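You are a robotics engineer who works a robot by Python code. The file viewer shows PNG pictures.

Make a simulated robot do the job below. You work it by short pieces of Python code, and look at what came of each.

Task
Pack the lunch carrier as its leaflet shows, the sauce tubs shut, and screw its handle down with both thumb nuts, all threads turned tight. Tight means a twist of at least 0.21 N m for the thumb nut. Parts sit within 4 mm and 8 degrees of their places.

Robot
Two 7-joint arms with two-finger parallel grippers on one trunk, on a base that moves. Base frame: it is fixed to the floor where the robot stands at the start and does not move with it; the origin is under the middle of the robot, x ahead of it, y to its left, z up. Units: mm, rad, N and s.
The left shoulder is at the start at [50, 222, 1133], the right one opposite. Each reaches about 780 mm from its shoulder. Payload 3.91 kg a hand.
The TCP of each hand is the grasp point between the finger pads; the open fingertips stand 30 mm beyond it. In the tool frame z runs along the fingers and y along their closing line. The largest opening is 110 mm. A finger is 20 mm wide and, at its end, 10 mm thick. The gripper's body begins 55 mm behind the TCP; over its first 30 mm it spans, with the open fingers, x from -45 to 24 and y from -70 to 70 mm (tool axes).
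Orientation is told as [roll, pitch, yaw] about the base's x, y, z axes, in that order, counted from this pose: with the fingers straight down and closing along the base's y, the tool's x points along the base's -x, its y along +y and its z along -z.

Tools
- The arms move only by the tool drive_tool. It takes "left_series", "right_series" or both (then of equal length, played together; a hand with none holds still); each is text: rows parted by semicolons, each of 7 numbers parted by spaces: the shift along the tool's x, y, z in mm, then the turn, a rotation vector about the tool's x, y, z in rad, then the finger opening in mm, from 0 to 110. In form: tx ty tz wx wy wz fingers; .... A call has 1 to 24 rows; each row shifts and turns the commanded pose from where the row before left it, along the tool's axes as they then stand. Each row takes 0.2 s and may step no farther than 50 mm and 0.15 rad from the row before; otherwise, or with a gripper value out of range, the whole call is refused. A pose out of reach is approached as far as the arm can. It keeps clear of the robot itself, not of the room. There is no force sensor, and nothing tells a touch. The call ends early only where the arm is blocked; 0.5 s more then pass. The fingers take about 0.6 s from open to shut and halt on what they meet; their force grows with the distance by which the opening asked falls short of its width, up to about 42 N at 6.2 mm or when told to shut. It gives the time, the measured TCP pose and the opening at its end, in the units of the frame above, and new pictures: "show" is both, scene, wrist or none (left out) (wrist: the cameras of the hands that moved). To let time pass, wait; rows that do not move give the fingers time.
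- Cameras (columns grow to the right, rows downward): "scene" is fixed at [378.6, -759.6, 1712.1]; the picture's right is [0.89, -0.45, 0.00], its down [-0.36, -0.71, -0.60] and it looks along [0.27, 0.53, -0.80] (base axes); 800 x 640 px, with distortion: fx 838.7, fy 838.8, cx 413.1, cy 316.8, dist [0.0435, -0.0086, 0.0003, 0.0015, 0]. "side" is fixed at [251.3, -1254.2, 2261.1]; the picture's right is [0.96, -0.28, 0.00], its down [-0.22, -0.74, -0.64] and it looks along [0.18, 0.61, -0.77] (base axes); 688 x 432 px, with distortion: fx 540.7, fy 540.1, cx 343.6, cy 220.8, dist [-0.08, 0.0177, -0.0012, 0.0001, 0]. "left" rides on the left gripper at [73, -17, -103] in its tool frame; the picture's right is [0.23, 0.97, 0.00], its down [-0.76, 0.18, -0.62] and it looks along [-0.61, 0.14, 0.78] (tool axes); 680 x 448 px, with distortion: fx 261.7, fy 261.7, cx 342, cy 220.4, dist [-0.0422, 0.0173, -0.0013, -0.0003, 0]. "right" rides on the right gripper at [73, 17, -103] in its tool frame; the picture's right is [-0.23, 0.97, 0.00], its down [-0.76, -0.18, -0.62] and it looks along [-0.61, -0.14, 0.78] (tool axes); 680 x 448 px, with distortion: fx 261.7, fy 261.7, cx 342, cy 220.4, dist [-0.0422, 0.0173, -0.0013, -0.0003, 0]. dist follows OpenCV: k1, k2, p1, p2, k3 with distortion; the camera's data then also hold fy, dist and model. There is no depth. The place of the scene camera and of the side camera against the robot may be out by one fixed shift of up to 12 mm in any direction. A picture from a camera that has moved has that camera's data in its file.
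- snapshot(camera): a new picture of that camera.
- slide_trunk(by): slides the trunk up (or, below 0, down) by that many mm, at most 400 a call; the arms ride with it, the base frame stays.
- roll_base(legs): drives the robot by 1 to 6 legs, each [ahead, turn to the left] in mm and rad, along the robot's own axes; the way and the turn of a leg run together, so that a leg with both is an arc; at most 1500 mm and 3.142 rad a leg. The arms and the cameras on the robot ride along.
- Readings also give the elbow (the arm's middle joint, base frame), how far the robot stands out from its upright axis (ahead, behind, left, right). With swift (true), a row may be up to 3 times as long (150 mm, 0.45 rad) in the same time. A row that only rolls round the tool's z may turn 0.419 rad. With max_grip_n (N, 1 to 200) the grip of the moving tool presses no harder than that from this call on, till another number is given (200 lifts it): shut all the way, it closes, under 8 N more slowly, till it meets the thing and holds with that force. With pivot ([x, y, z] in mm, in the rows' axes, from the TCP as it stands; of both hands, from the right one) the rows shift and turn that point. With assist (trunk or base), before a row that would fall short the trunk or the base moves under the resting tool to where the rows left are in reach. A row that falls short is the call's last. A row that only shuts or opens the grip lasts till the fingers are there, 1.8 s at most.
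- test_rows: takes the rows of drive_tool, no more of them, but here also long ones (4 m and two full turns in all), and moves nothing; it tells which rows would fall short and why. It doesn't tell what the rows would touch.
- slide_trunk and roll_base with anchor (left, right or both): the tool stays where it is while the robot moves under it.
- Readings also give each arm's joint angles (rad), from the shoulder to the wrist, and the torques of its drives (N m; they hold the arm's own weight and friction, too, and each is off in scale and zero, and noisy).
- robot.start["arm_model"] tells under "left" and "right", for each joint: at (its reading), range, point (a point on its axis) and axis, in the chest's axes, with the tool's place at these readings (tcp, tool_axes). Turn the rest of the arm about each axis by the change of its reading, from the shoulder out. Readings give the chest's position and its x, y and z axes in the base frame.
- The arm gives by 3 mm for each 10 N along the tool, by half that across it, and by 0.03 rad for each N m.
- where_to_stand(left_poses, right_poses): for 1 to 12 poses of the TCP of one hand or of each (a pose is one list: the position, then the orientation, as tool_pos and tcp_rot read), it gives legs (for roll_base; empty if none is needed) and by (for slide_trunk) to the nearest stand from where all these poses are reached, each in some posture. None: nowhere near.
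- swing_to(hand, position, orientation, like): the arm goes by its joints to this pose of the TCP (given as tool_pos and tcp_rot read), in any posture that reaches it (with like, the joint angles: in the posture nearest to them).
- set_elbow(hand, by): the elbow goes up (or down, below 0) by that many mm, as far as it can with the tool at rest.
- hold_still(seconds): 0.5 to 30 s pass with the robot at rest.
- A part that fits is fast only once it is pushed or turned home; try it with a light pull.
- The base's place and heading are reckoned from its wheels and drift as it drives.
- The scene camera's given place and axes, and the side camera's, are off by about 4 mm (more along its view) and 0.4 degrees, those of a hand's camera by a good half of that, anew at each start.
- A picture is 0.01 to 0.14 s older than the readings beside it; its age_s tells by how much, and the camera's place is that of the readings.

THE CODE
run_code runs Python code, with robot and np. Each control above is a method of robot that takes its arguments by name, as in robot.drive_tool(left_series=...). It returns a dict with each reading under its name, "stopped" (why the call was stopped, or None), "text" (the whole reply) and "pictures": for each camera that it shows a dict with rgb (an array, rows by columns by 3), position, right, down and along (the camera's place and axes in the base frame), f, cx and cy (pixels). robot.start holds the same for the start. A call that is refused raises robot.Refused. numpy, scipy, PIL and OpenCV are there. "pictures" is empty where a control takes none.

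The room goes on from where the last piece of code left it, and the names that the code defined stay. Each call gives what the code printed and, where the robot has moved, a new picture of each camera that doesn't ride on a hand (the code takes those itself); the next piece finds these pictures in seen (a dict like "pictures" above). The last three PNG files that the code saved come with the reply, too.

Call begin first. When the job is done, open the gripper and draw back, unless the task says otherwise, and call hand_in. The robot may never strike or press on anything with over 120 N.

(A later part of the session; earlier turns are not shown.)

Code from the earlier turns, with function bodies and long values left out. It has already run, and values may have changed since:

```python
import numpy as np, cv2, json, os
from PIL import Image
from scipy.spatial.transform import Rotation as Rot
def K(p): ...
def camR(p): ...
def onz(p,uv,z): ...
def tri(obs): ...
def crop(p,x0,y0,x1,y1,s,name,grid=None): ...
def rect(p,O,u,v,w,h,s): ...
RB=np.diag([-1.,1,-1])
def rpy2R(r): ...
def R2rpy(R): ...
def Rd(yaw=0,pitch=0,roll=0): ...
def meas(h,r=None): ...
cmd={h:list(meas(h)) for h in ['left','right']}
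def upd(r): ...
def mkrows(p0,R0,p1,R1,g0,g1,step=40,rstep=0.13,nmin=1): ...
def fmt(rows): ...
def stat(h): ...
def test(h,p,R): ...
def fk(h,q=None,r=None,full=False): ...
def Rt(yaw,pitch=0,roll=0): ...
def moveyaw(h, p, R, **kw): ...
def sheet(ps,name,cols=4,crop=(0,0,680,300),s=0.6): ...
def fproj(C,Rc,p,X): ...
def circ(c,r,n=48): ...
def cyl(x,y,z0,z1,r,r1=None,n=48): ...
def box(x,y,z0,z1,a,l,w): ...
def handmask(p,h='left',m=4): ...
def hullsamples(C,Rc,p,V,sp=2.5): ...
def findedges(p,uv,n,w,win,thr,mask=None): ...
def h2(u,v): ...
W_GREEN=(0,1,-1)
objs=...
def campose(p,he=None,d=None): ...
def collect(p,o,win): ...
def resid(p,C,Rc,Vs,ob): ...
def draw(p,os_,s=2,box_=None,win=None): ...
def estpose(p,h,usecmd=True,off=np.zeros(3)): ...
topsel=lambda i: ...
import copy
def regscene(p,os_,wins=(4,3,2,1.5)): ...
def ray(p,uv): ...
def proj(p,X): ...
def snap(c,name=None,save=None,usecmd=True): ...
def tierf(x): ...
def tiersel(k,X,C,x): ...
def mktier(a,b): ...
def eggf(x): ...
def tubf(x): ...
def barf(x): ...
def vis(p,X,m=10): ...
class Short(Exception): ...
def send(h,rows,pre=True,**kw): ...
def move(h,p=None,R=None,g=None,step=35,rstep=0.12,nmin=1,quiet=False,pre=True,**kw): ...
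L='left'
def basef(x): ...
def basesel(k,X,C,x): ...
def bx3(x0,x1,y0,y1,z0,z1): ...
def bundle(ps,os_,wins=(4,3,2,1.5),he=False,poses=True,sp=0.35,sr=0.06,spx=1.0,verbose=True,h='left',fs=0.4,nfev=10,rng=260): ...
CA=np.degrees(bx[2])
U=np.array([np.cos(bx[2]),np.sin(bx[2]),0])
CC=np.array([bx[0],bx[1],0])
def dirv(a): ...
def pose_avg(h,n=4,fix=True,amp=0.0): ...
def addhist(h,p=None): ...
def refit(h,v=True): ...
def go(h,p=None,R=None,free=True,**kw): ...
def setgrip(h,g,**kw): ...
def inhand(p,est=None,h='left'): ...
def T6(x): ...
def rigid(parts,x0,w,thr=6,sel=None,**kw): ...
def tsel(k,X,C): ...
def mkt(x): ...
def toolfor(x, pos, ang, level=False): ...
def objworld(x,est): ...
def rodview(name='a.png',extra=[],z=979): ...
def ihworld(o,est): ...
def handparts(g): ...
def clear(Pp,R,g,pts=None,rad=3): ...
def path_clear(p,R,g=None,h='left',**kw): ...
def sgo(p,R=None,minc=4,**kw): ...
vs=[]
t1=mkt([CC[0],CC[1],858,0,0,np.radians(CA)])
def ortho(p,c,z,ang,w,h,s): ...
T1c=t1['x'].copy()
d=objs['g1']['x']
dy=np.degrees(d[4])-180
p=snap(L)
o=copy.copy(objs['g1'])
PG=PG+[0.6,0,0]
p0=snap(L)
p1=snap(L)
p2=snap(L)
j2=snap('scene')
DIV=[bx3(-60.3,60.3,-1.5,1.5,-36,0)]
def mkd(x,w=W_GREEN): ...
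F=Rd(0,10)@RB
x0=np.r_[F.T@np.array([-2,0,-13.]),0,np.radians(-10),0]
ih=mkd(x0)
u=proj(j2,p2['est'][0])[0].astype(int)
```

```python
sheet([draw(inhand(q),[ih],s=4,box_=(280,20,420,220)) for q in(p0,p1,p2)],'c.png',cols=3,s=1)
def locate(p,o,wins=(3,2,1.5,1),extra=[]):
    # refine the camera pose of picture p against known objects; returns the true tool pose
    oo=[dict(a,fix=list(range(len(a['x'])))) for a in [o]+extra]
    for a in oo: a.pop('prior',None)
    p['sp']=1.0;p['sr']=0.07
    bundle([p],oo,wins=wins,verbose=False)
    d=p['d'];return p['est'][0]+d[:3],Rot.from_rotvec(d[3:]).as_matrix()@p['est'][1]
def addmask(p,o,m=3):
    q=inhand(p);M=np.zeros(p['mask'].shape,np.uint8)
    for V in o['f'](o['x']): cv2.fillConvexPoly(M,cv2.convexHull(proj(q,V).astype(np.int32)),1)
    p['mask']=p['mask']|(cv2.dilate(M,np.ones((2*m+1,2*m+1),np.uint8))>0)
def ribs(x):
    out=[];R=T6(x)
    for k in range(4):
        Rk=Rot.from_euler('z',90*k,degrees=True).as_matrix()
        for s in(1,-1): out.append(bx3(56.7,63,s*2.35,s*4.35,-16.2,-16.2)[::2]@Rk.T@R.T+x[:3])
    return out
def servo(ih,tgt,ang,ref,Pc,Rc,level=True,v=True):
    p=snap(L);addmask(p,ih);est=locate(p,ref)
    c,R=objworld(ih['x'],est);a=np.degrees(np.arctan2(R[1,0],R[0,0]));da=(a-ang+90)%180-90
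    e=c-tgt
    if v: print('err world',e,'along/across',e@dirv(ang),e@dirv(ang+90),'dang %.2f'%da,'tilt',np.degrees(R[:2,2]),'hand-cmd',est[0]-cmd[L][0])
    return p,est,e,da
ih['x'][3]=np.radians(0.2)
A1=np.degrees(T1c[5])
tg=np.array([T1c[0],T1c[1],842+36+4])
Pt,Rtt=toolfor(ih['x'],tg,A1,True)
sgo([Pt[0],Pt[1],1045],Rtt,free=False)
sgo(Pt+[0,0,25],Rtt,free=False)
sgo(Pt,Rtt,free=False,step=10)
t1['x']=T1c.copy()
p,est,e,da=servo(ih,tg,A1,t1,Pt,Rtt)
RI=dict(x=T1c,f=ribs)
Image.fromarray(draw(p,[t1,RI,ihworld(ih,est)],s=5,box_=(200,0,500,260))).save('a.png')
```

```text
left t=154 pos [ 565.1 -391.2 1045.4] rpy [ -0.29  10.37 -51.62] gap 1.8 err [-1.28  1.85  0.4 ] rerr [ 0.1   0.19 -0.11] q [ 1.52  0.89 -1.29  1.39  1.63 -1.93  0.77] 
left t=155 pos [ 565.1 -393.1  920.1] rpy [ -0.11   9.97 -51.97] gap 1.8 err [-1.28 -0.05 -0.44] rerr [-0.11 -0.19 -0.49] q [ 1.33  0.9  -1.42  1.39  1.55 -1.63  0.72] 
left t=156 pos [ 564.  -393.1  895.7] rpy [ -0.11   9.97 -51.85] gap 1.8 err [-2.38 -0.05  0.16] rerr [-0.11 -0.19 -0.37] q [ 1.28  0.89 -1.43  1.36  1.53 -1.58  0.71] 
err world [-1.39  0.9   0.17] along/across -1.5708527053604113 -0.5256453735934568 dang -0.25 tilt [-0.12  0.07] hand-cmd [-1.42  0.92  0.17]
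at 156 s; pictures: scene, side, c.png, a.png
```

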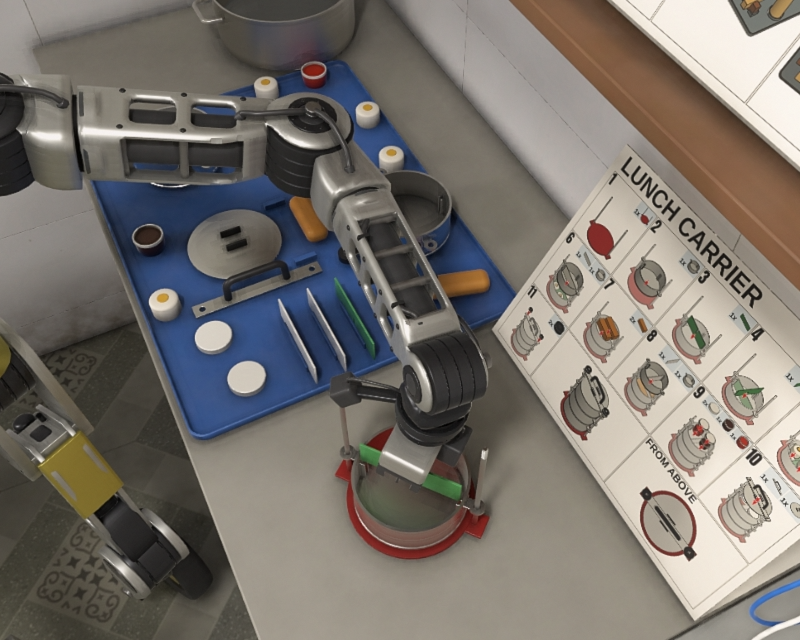

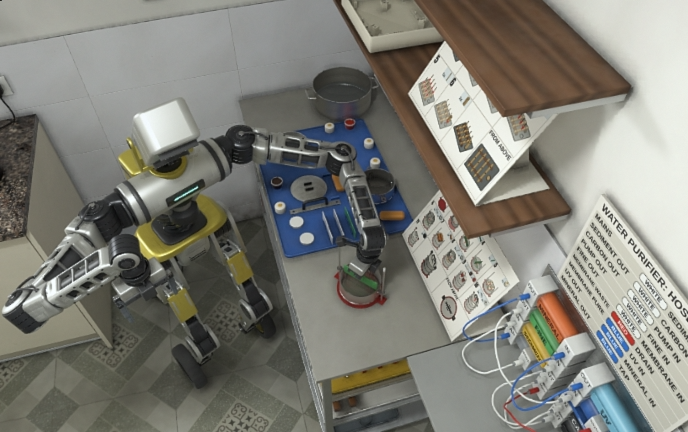

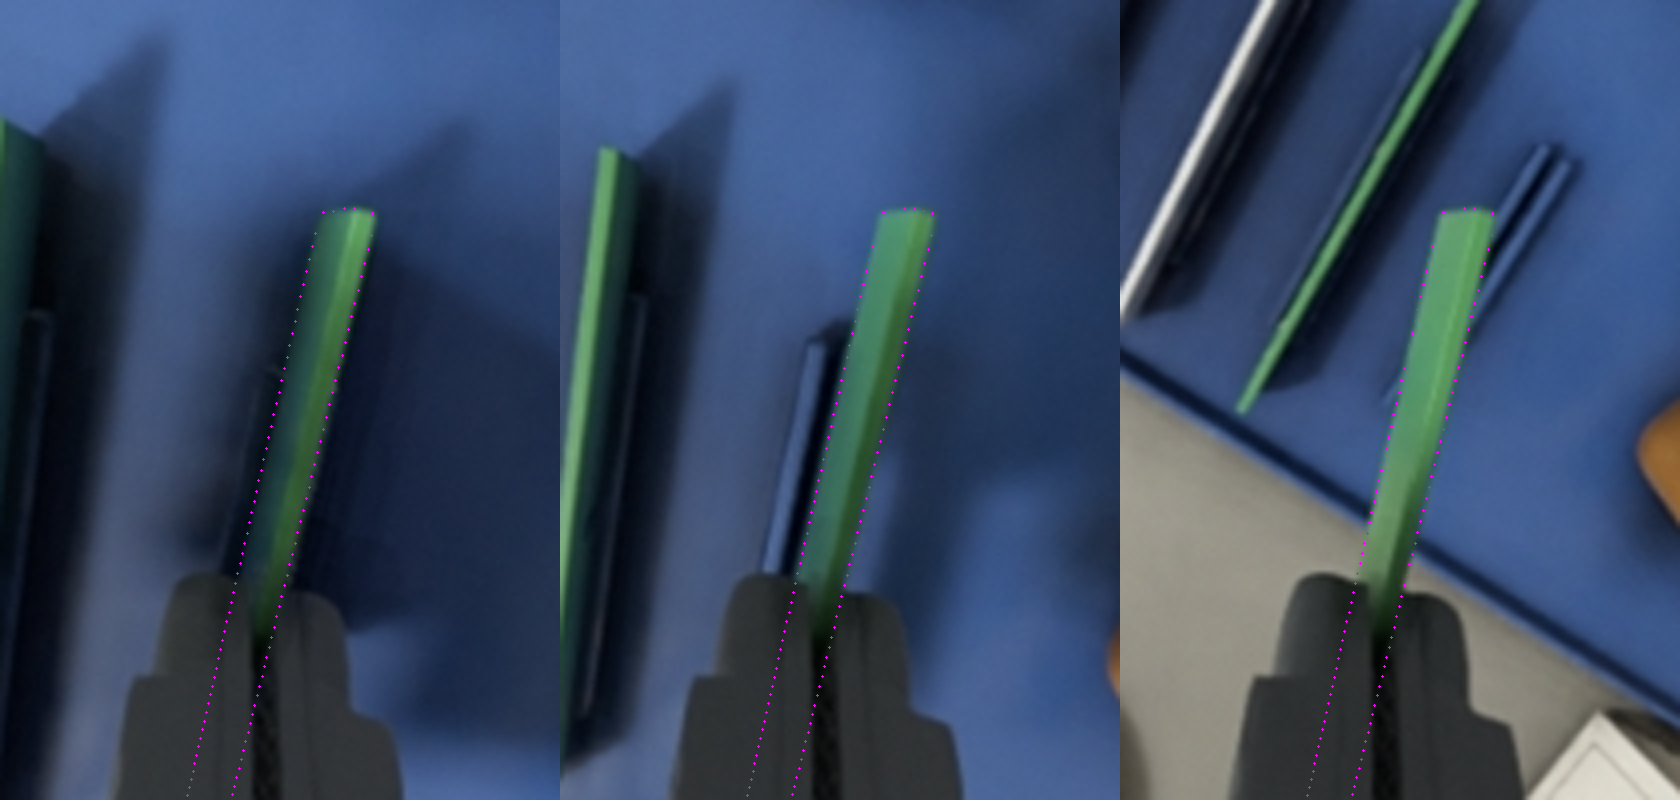

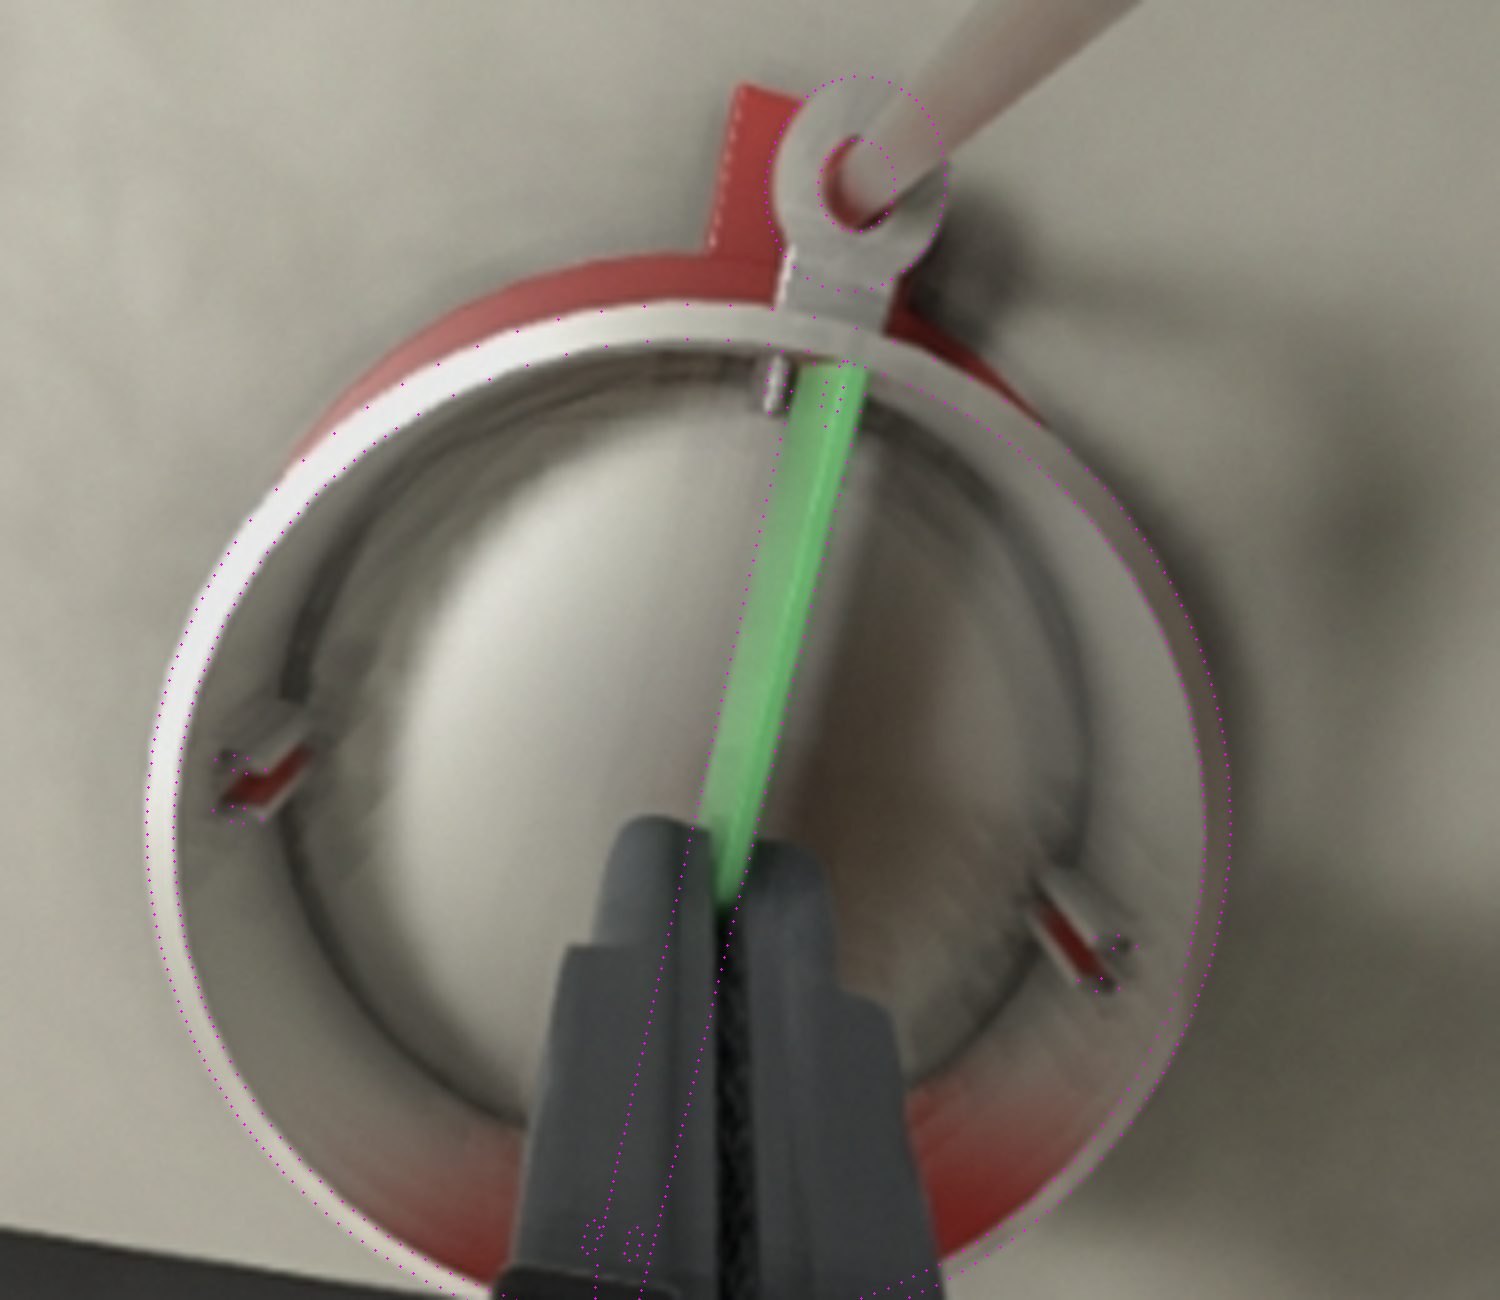

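```python
def correct(e,da,z=False,gain=1.0):
    e=e.copy()
    if not z: e[2]=0
    R=Rot.from_euler('z',-da*gain,degrees=True).as_matrix()
    c,_=objworld(ih['x'],cmd[L])
    go(L,c+R@(cmd[L][0]-c)-e*gain,R@cmd[L][1],free=False,quiet=True)
correct(e,da)
p,est,e,da=servo(ih,tg,A1,t1,Pt,Rtt)
if abs(e@dirv(A1+90))>0.25 or abs(da)>0.15:
    correct(e,da);p,est,e,da=servo(ih,tg,A1,t1,Pt,Rtt)
assert abs(e@dirv(A1+90))+abs(da)<0.6
def down(dz,step=3,**kw): sgo(cmd[L][0]-[0,0,dz],free=False,step=step,quiet=True,**kw)
def ihcheck(p,ih):
    chk=dict(ih);chk['x']=ih['x'].copy();q=inhand(p);q['mask']=handmask(p,L,2)
    bundle([q],[chk],wins=(3,1.5),poses=False,verbose=False);print('  in-hand shift',chk['x'][:3]-ih['x'][:3],np.degrees(chk['x'][3:]-ih['x'][3:]))
down(12)
p,est,e,da=servo(ih,tg,A1,t1,Pt,Rtt);ihcheck(p,ih)
crop(p,200,0,500,260,4,'a.png')
```

```text
err world [ 0.19 -0.91  0.4 ] along/across 0.8304310266404565 -0.4202754282501802 dang 0.40 tilt [-0.05  0.08] hand-cmd [-1.21  0.01  0.4 ]
err world [-0.36 -0.18  0.83] along/across -0.08522568495166231 -0.3946042889084435 dang -0.15 tilt [-0.05  0.11] hand-cmd [-1.58 -0.16  0.83]
err world [ -0.24   0.22 -11.13] along/across -0.32265146360929575 -0.04650038439051575 dang -0.23 tilt [-0.1   0.09] hand-cmd [-1.46  0.23  0.87]
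  in-hand shift [-0.12  0.12  0.15] [0.2  0.06 0.07]
at 158 s; pictures: scene, side, a.png
```

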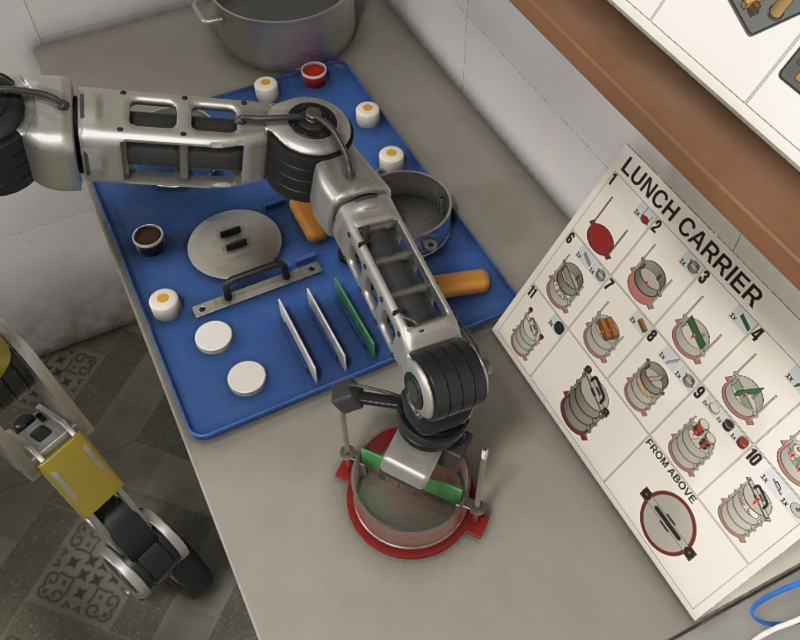

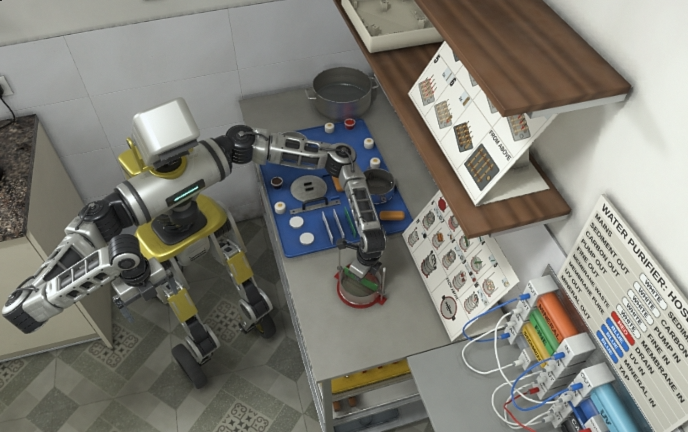

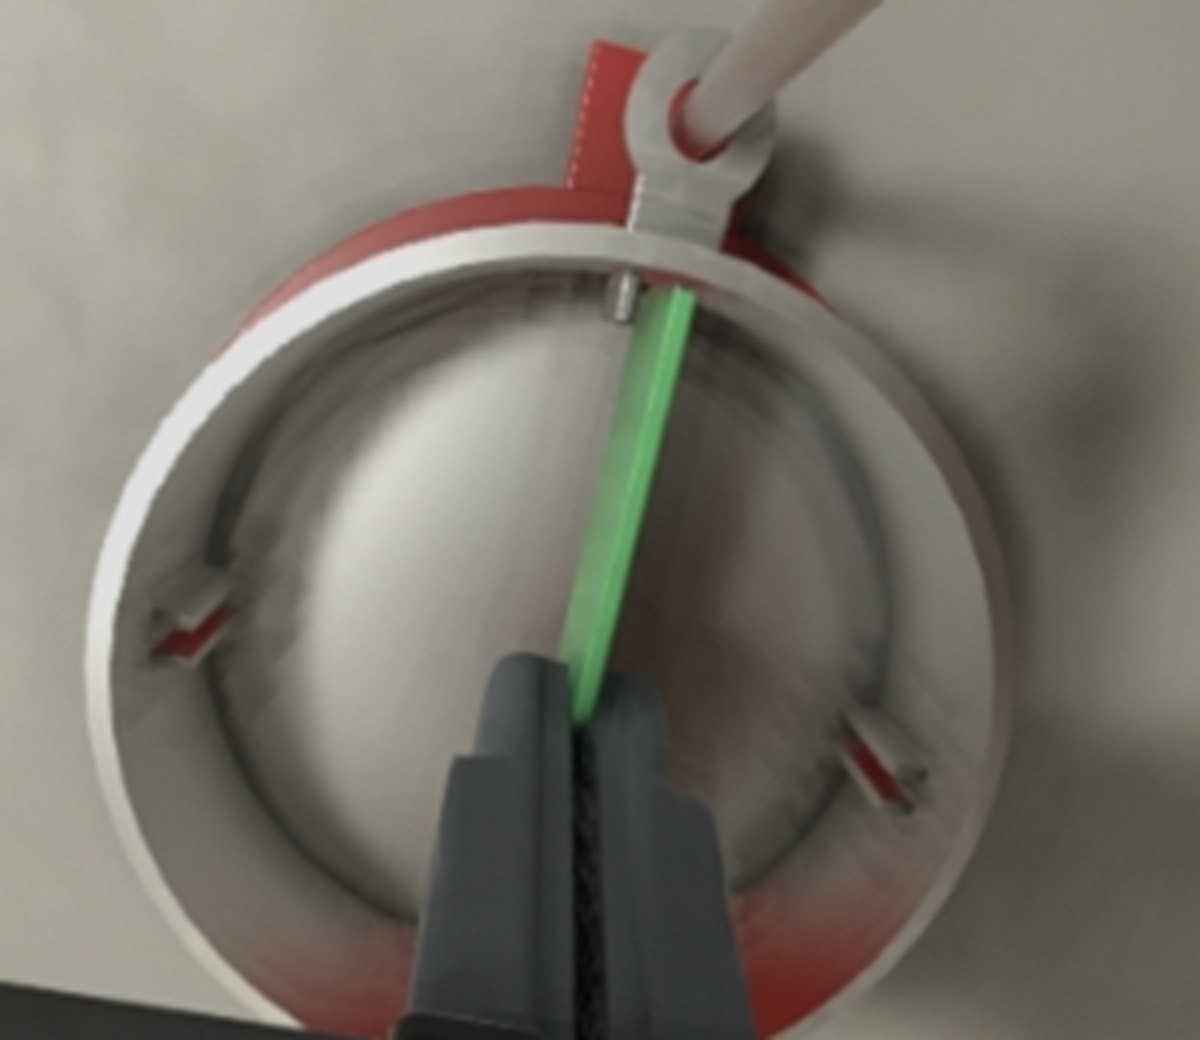

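```python
print(clear(cmd[L][0]+[-1.4,.2,-25],cmd[L][1],10))
sgo(cmd[L][0]+0.2*dirv(A1)-[0,0,20],free=False,step=5,quiet=True)
p,est,e,da=servo(ih,tg,A1,t1,Pt,Rtt);ihcheck(p,ih)
for i in range(4):
    down(2,step=2);p,est,e,da=servo(ih,tg,A1,t1,Pt,Rtt)
    if est[0][2]-cmd[L][0][2]>1.6: break
ihcheck(p,ih)
crop(p,200,0,500,260,4,'a.png')
```

```text
('cam', np.float64(7.5))
err world [ -0.41   0.23 -31.67] along/across -0.43437005105278714 -0.17953969334901643 dang -0.16 tilt [-0.04  0.12] hand-cmd [-1.75  0.4   0.33]
  in-hand shift [-0.11  0.03  0.45] [-0.16  0.14  0.08]
err world [ -0.52   0.34 -33.71] along/across -0.5931639409676471 -0.1979671544691603 dang -0.17 tilt [-0.08  0.12] hand-cmd [-1.87  0.52  0.29]
err world [ -0.49   0.2  -34.23] along/across -0.4663731216258393 -0.2603449834651808 dang -0.16 tilt [-0.13  0.2 ] hand-cmd [-1.85  0.4   1.78]
  in-hand shift [-0.12  0.01  0.48] [-0.19  0.15  0.06]
at 161 s; pictures: scene, side, a.png
```

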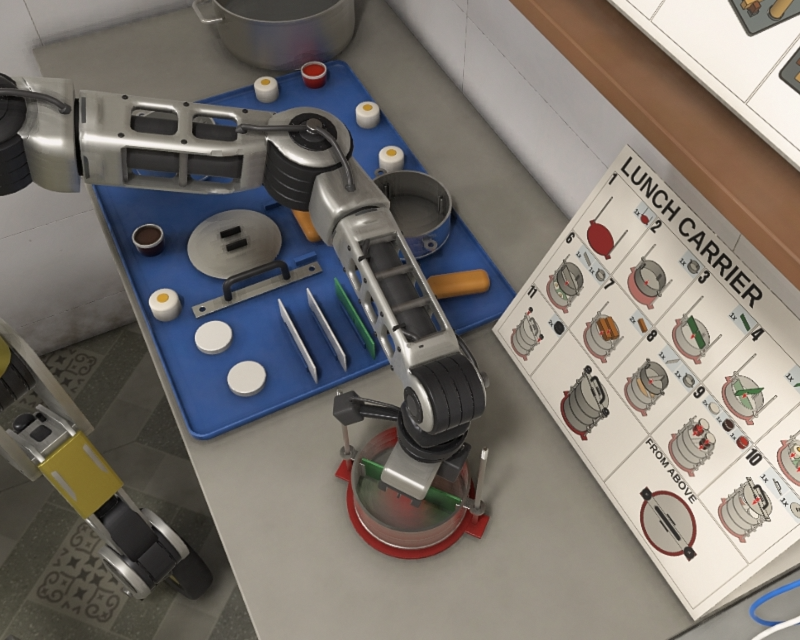

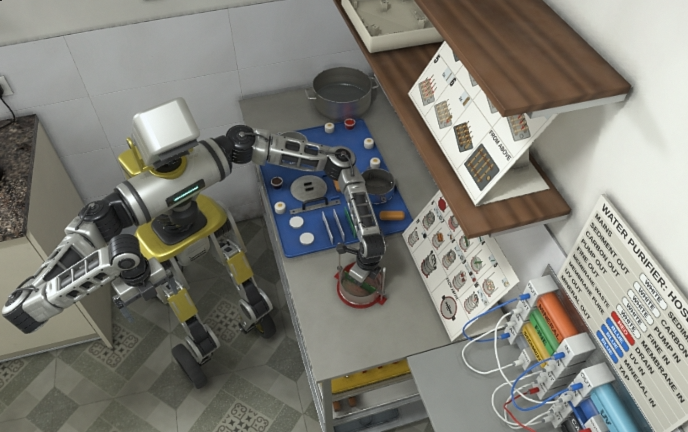

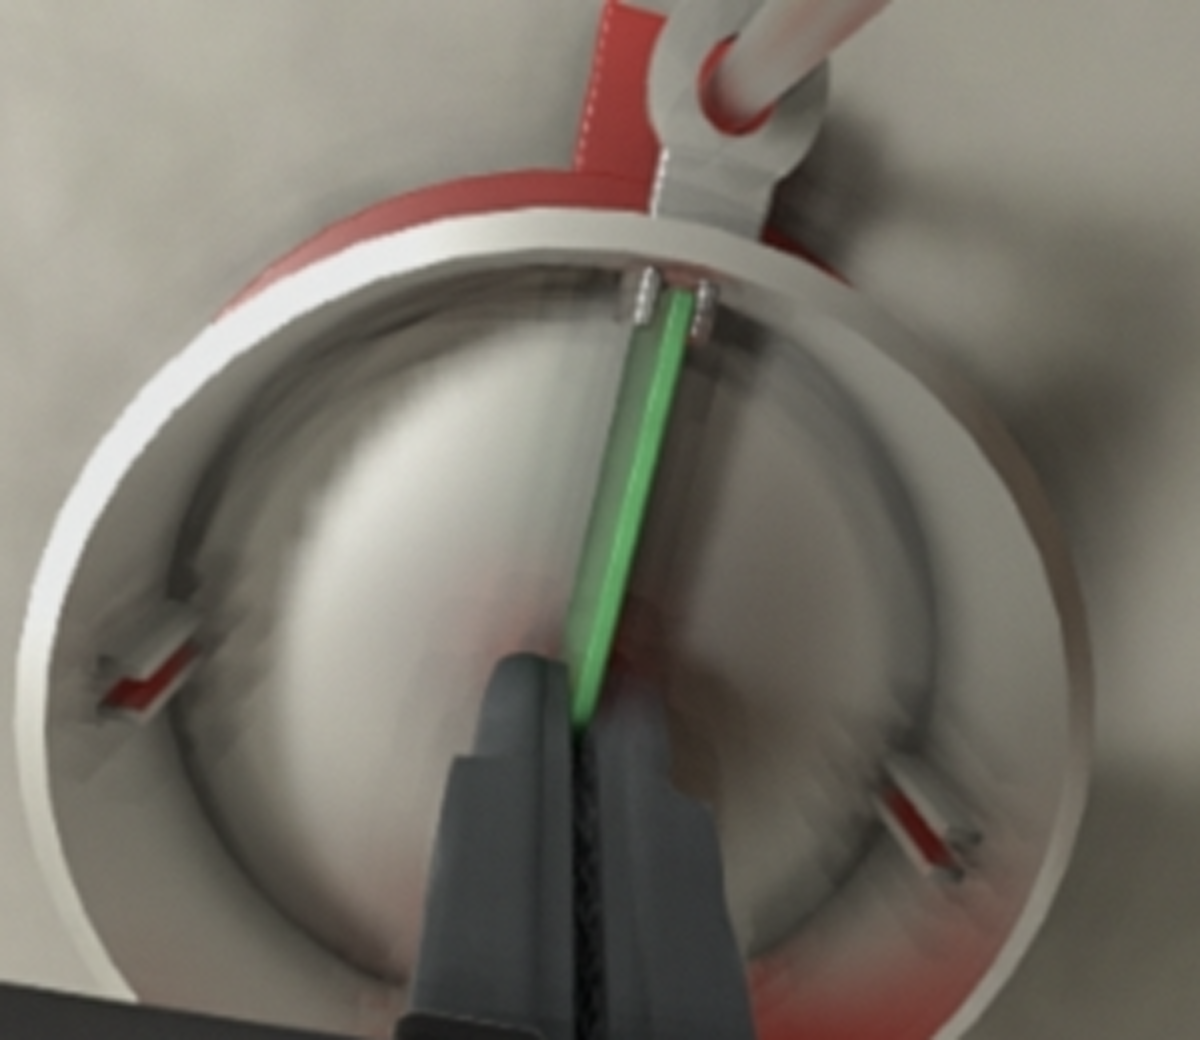

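```python
down(-1.2)
setgrip(L,14)
sgo(cmd[L][0]+[0,0,50],step=15,quiet=True)
sgo(CC+[0,0,925],Rd(CA-30),quiet=True)
vs=[]
for yaw,z in [(CA-50,905),(CA-90,895),(CA-130,905)]:
    sgo(CC+[0,0,z],Rd(yaw),g=70,quiet=True);vs.append(snap(L))
dv=mkd([T1c[0],T1c[1],848,0,0,T1c[5]]);dv['fix']=[4];dv['sel']=lambda k,X,C,x:X[:,2]>x[2]-4
bundle(vs,[t1,dv],wins=(3,2,1.5,1));print(t1['x'][:3]-T1c[:3],np.degrees(t1['x'][5]-T1c[5]))
e=dv['x'][:3]-t1['x'][:3];print(e@dirv(A1),e@dirv(A1+90),dv['x'][2],np.degrees(dv['x'][3]),np.degrees(dv['x'][5]-t1['x'][5]))
def grid(im,s,step=10,col=(255,0,255)):
    H,W=im.shape[:2];im=im.copy()
    for k in range(-10,11):
        x=int(W/2+k*step*s);y=int(H/2+k*step*s)
        im[::8,x:x+1]=col;im[y:y+1,::8]=col
    return im
sheet([grid(ortho(p,t1['x'],dv['x'][2],np.degrees(t1['x'][5]),140,40,12),12) for p in vs],'a.png',cols=1,s=1)
```

```text
gap 13.6 
n 1181 median |r| 0.22 inl 0.9
[ 0.06 -0.43  0.02] -0.34264063405908207
-0.07012290343191646 -0.10134484168061804 847.4730841291203 0.24577795919611664 -0.12886656545956304
at 169 s; pictures: scene, side, a.png
```

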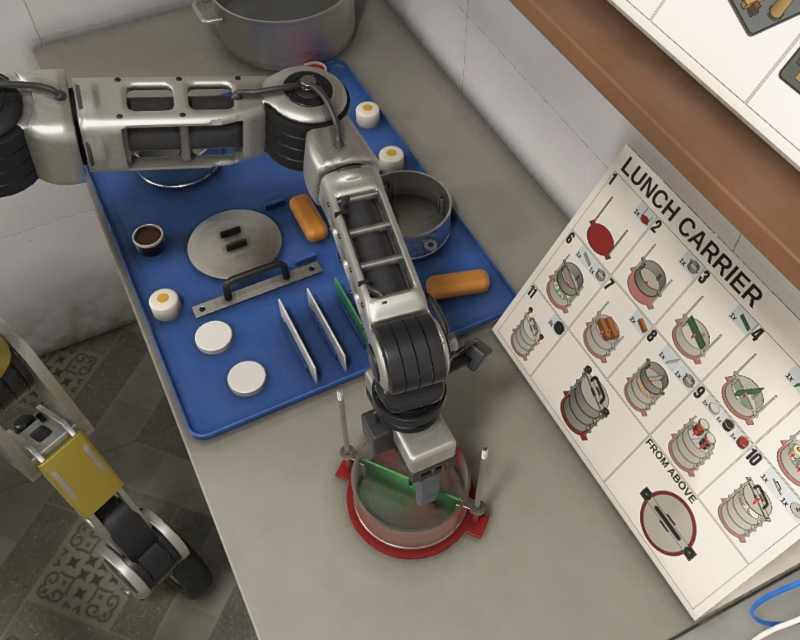

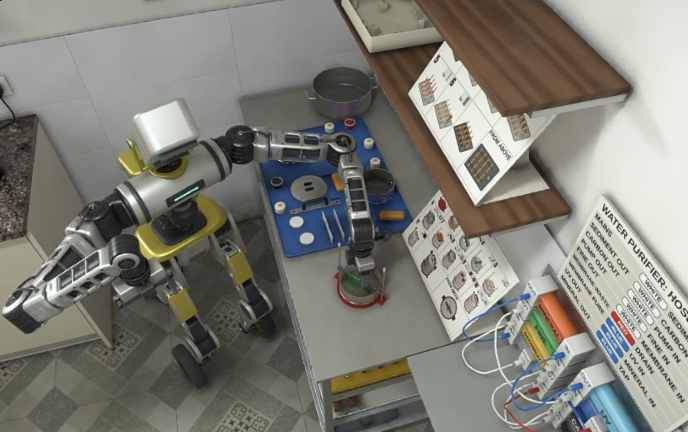

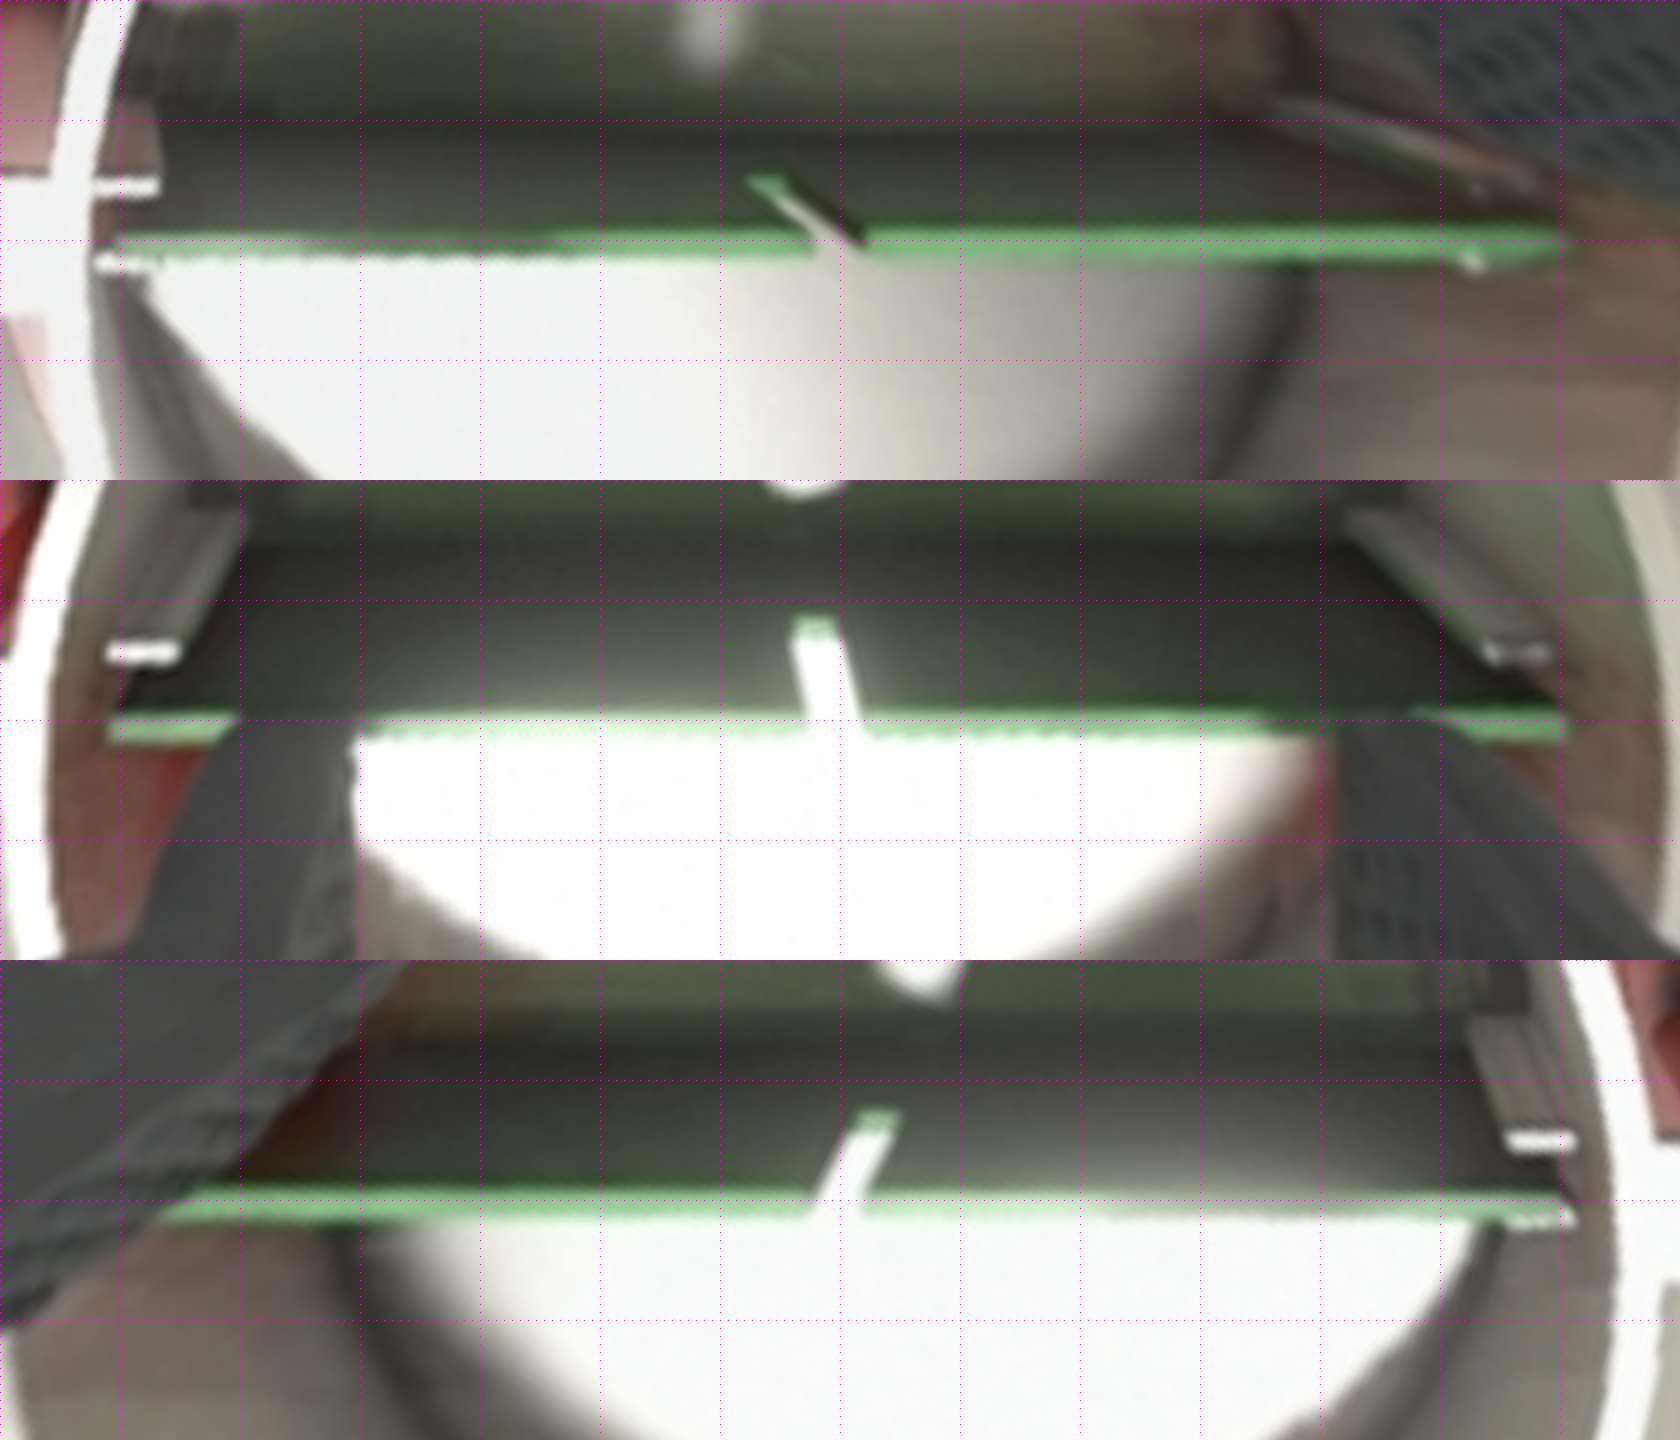

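```python
T1c=t1['x'].copy();A1=np.degrees(T1c[5]);DV1=dv['x'].copy()
def pickdiv(name,off,pitch,w,overlap=16):
    global ih
    d=objs[name]['x'];dy=np.degrees(d[4])-180
    PG=np.array([d[0],d[1],840.4+30-overlap])+off*dirv(dy)
    sgo([PG[0],PG[1],max(cmd[L][0][2],900)],Rd(dy,pitch),g=16,quiet=True)
    go(L,PG+[0,0,22],Rd(dy,pitch),quiet=True)
    p=snap(L);o=copy.copy(objs[name]);o['fix']=[2,3,5,6];bundle([p],[o],wins=(3,1.5),poses=False);sh=o['x']-d;print('seen shift',sh)
    assert np.abs(sh).max()<2.5
    PG=PG+[sh[0],0,0]+cmd[L][0]*[1,0,0]-p['est'][0]*[1,0,0]
    go(L,PG,step=11,quiet=True)
    setgrip(L,0)
    go(L,PG+[0,0,45],free=False,step=10,quiet=True);p1=snap(L)
    go(L,PG+[0,20,110],Rd(dy-25,pitch),free=False,quiet=True);p2=snap(L)
    F=Rd(0,pitch)@RB
    x0=np.r_[F.T@np.array([-off,0,overlap-30.]),0,np.radians(-pitch),0]
    ih=mkd(x0,w);ih['prior']=lambda v:np.r_[(v[:3]-x0[:3])/[1,.3,1],np.degrees(v[3:]-x0[3:])/[.15,.5,.15]]
    for q in (p1,p2): q['mask']=handmask(q,L,2)
    bundle([inhand(p1),inhand(p2)],[ih],wins=(3,2,1.5),poses=False);print(ih['x'][:3],x0[:3],np.degrees(ih['x'][3:]))
    sheet([draw(inhand(q),[ih],s=4,box_=(280,0,440,200)) for q in(p1,p2)],'c.png',cols=2,s=1)
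DIV[0]=bx3(-60.4,60.4,-1.5,1.5,-35.5,0)
sgo(CC+[0,0,1025],Rd(CA-100),g=16,quiet=True)
pickdiv('g2',21,6,W_GREEN)
A2=A1-90
tg=np.array([T1c[0],T1c[1],847.5+35.5+3])-0.15*dirv(A1)-0.1*dirv(A1+90)
Pt,Rtt=toolfor(ih['x'],tg,A2,True)
sgo([cmd[L][0][0],cmd[L][0][1],1045],Rtt,free=False,quiet=True)
sgo([Pt[0],Pt[1],1045],Rtt,free=False,quiet=True)
sgo(Pt+[0,0,25],Rtt,free=False,quiet=True)
p,est,e,da=servo(ih,tg,A2,t1,Pt,Rtt);correct(e,da)
down(25,step=10)
p,est,e,da=servo(ih,tg,A2,t1,Pt,Rtt)
RI['x']=T1c
Image.fromarray(draw(p,[t1,dv,RI,ihworld(ih,est)],s=5,box_=(200,0,500,260))).save('a.png')
```

```text
n 80 median |r| 0.102 inl 1.0
seen shift [0.44 0.25 0.   0.   0.   0.   0.  ]
gap 1.2 
n 203 median |r| 0.286 inl 0.84
[-18.62   0.13 -17.19] [-19.42   0.   -16.12] [ 0.36 -6.25 -0.08]
err world [-1.88  0.66 24.5 ] along/across 1.0675701224368124 -1.6812293212727107 dang 0.01 tilt [-0.08 -0.01] hand-cmd [-1.9   0.66 -0.52]
err world [ 0.23 -0.46  0.35] along/across 0.10713563170979507 0.5022795604117968 dang -0.05 tilt [-0.12 -0.1 ] hand-cmd [-1.69  0.19  0.29]
at 185 s; pictures: scene, side, c.png, a.png
```

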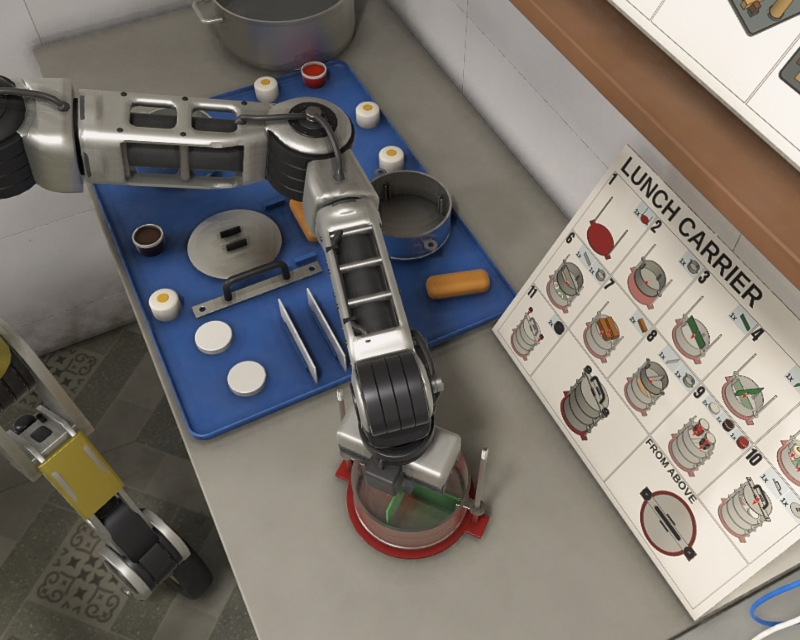

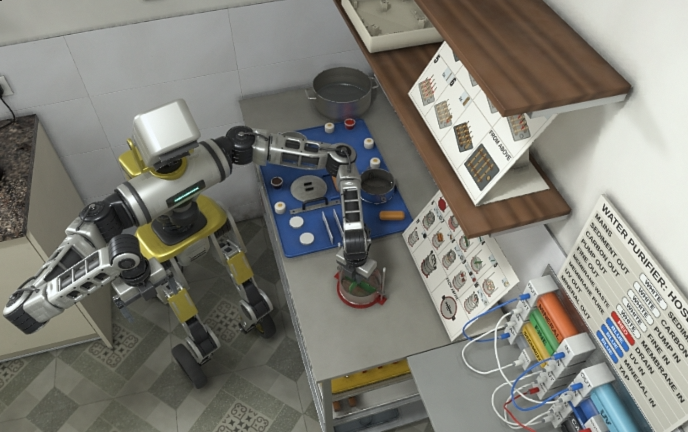

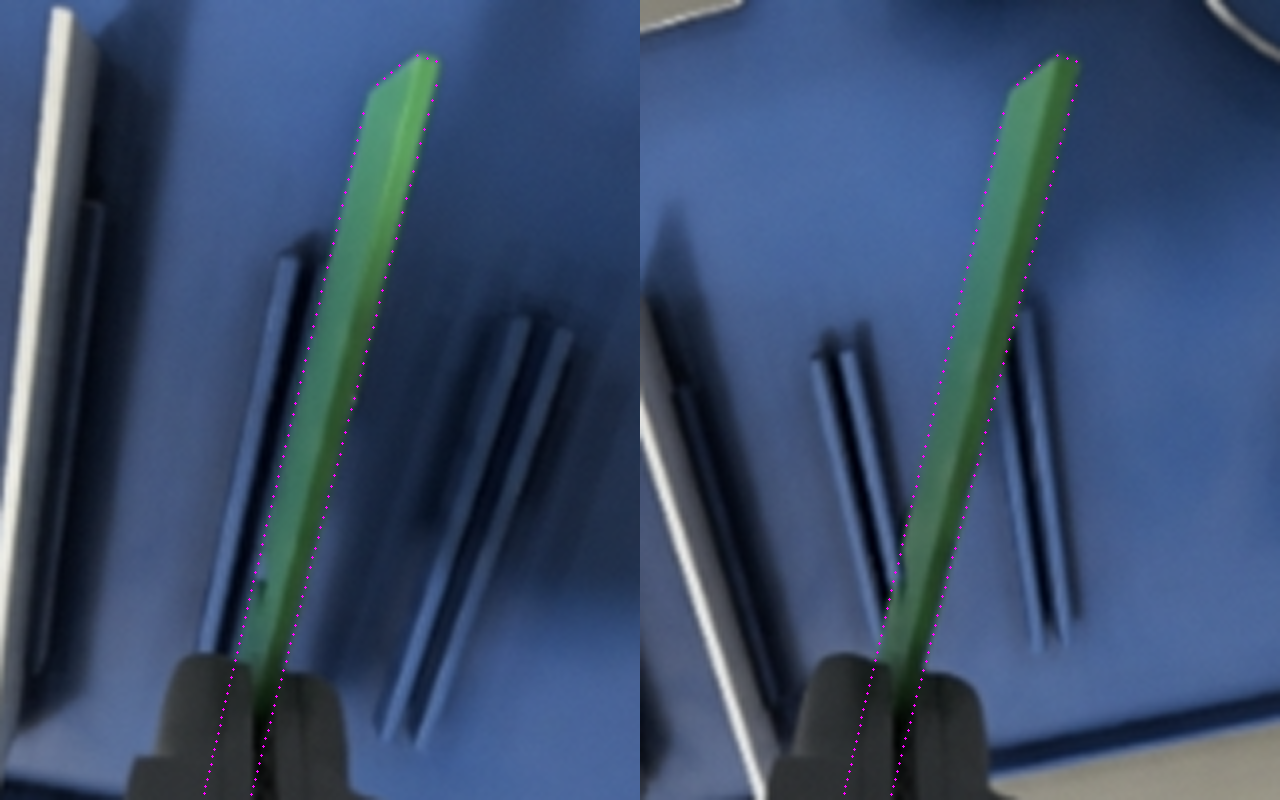

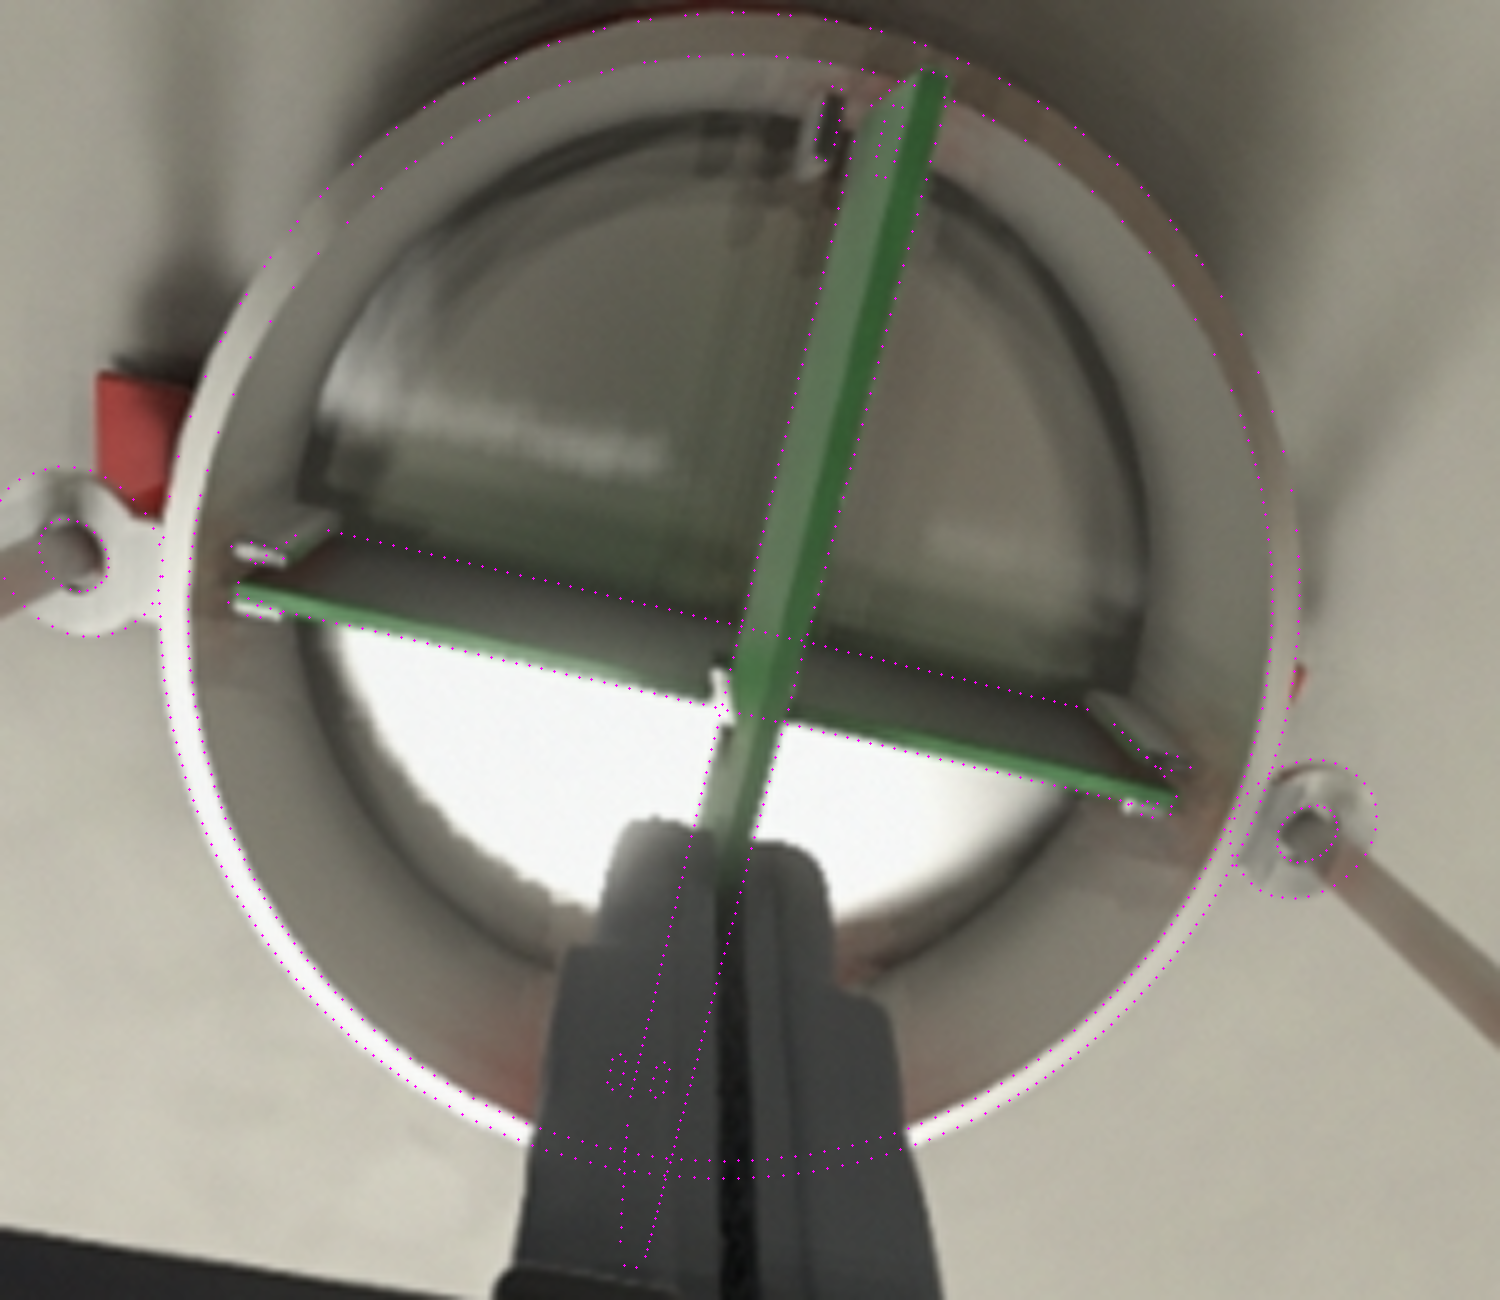

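```python
def lower_to(ztop,tg,ang,ref,corr=True,tol=0.25,step=3):
    global p,est,e,da
    dz=(e[2]+tg[2])-ztop
    ee=e.copy();ee[2]=0
    if not corr: ee[:]=0
    R=Rot.from_euler('z',-da*0.7*corr*(abs(da)>0.12),degrees=True).as_matrix();c,_=objworld(ih['x'],cmd[L])
    sgo(c+R@(cmd[L][0]-c)-0.8*ee-[0,0,dz],R@cmd[L][1],free=False,quiet=True,step=step)
    p,est,e,da=servo(ih,tg,ang,ref,None,None);print('   top z',round(e[2]+tg[2],2),'wanted',ztop)
lower_to(880,tg,A2,t1)
if np.linalg.norm(e[:2])>0.4: lower_to(879,tg,A2,t1)
lower_to(873,tg,A2,t1);ihcheck(p,ih)
assert e[2]+tg[2]<874.3
lower_to(867.5,tg,A2,t1)
lower_to(861,tg,A2,t1);ihcheck(p,ih)
crop(p,200,0,500,260,4,'a.png')
```

```text
err world [ 0.4   0.01 -6.49] along/across -0.32051374494493906 0.23954398685169687 dang -0.01 tilt [-0.07 -0.02] hand-cmd [-1.32  0.3  -0.17]
   top z 879.51 wanted 880
err world [ 0.39  0.01 -6.59] along/across -0.31139117851032516 0.22791080672995506 dang -0.01 tilt [-0.07 -0.03] hand-cmd [-1.01  0.31  0.25]
   top z 879.41 wanted 879
err world [  0.54  -0.24 -12.59] along/across -0.2796831139969721 0.5196758507388929 dang -0.01 tilt [-0.04 -0.01] hand-cmd [-0.54  0.07  0.67]
   top z 873.41 wanted 873
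  in-hand shift [-0.24 -0.13  1.01] [-0.35  0.23  0.08]
err world [ -0.28   0.25 -19.66] along/across 0.06643294413639872 -0.3655657227255421 dang -0.01 tilt [-0.08  0.01] hand-cmd [-0.94  0.37 -0.51]
   top z 866.34 wanted 867.5
err world [ -0.3    0.05 -24.58] along/across 0.20324542994516417 -0.22679505750609144 dang -0.04 tilt [-0.09 -0.04] hand-cmd [-1.19  0.37 -0.1 ]
   top z 861.42 wanted 861
  in-hand shift [-0.14 -0.14  1.04] [-0.36  0.23  0.08]
at 188 s; pictures: scene, side, a.png
```

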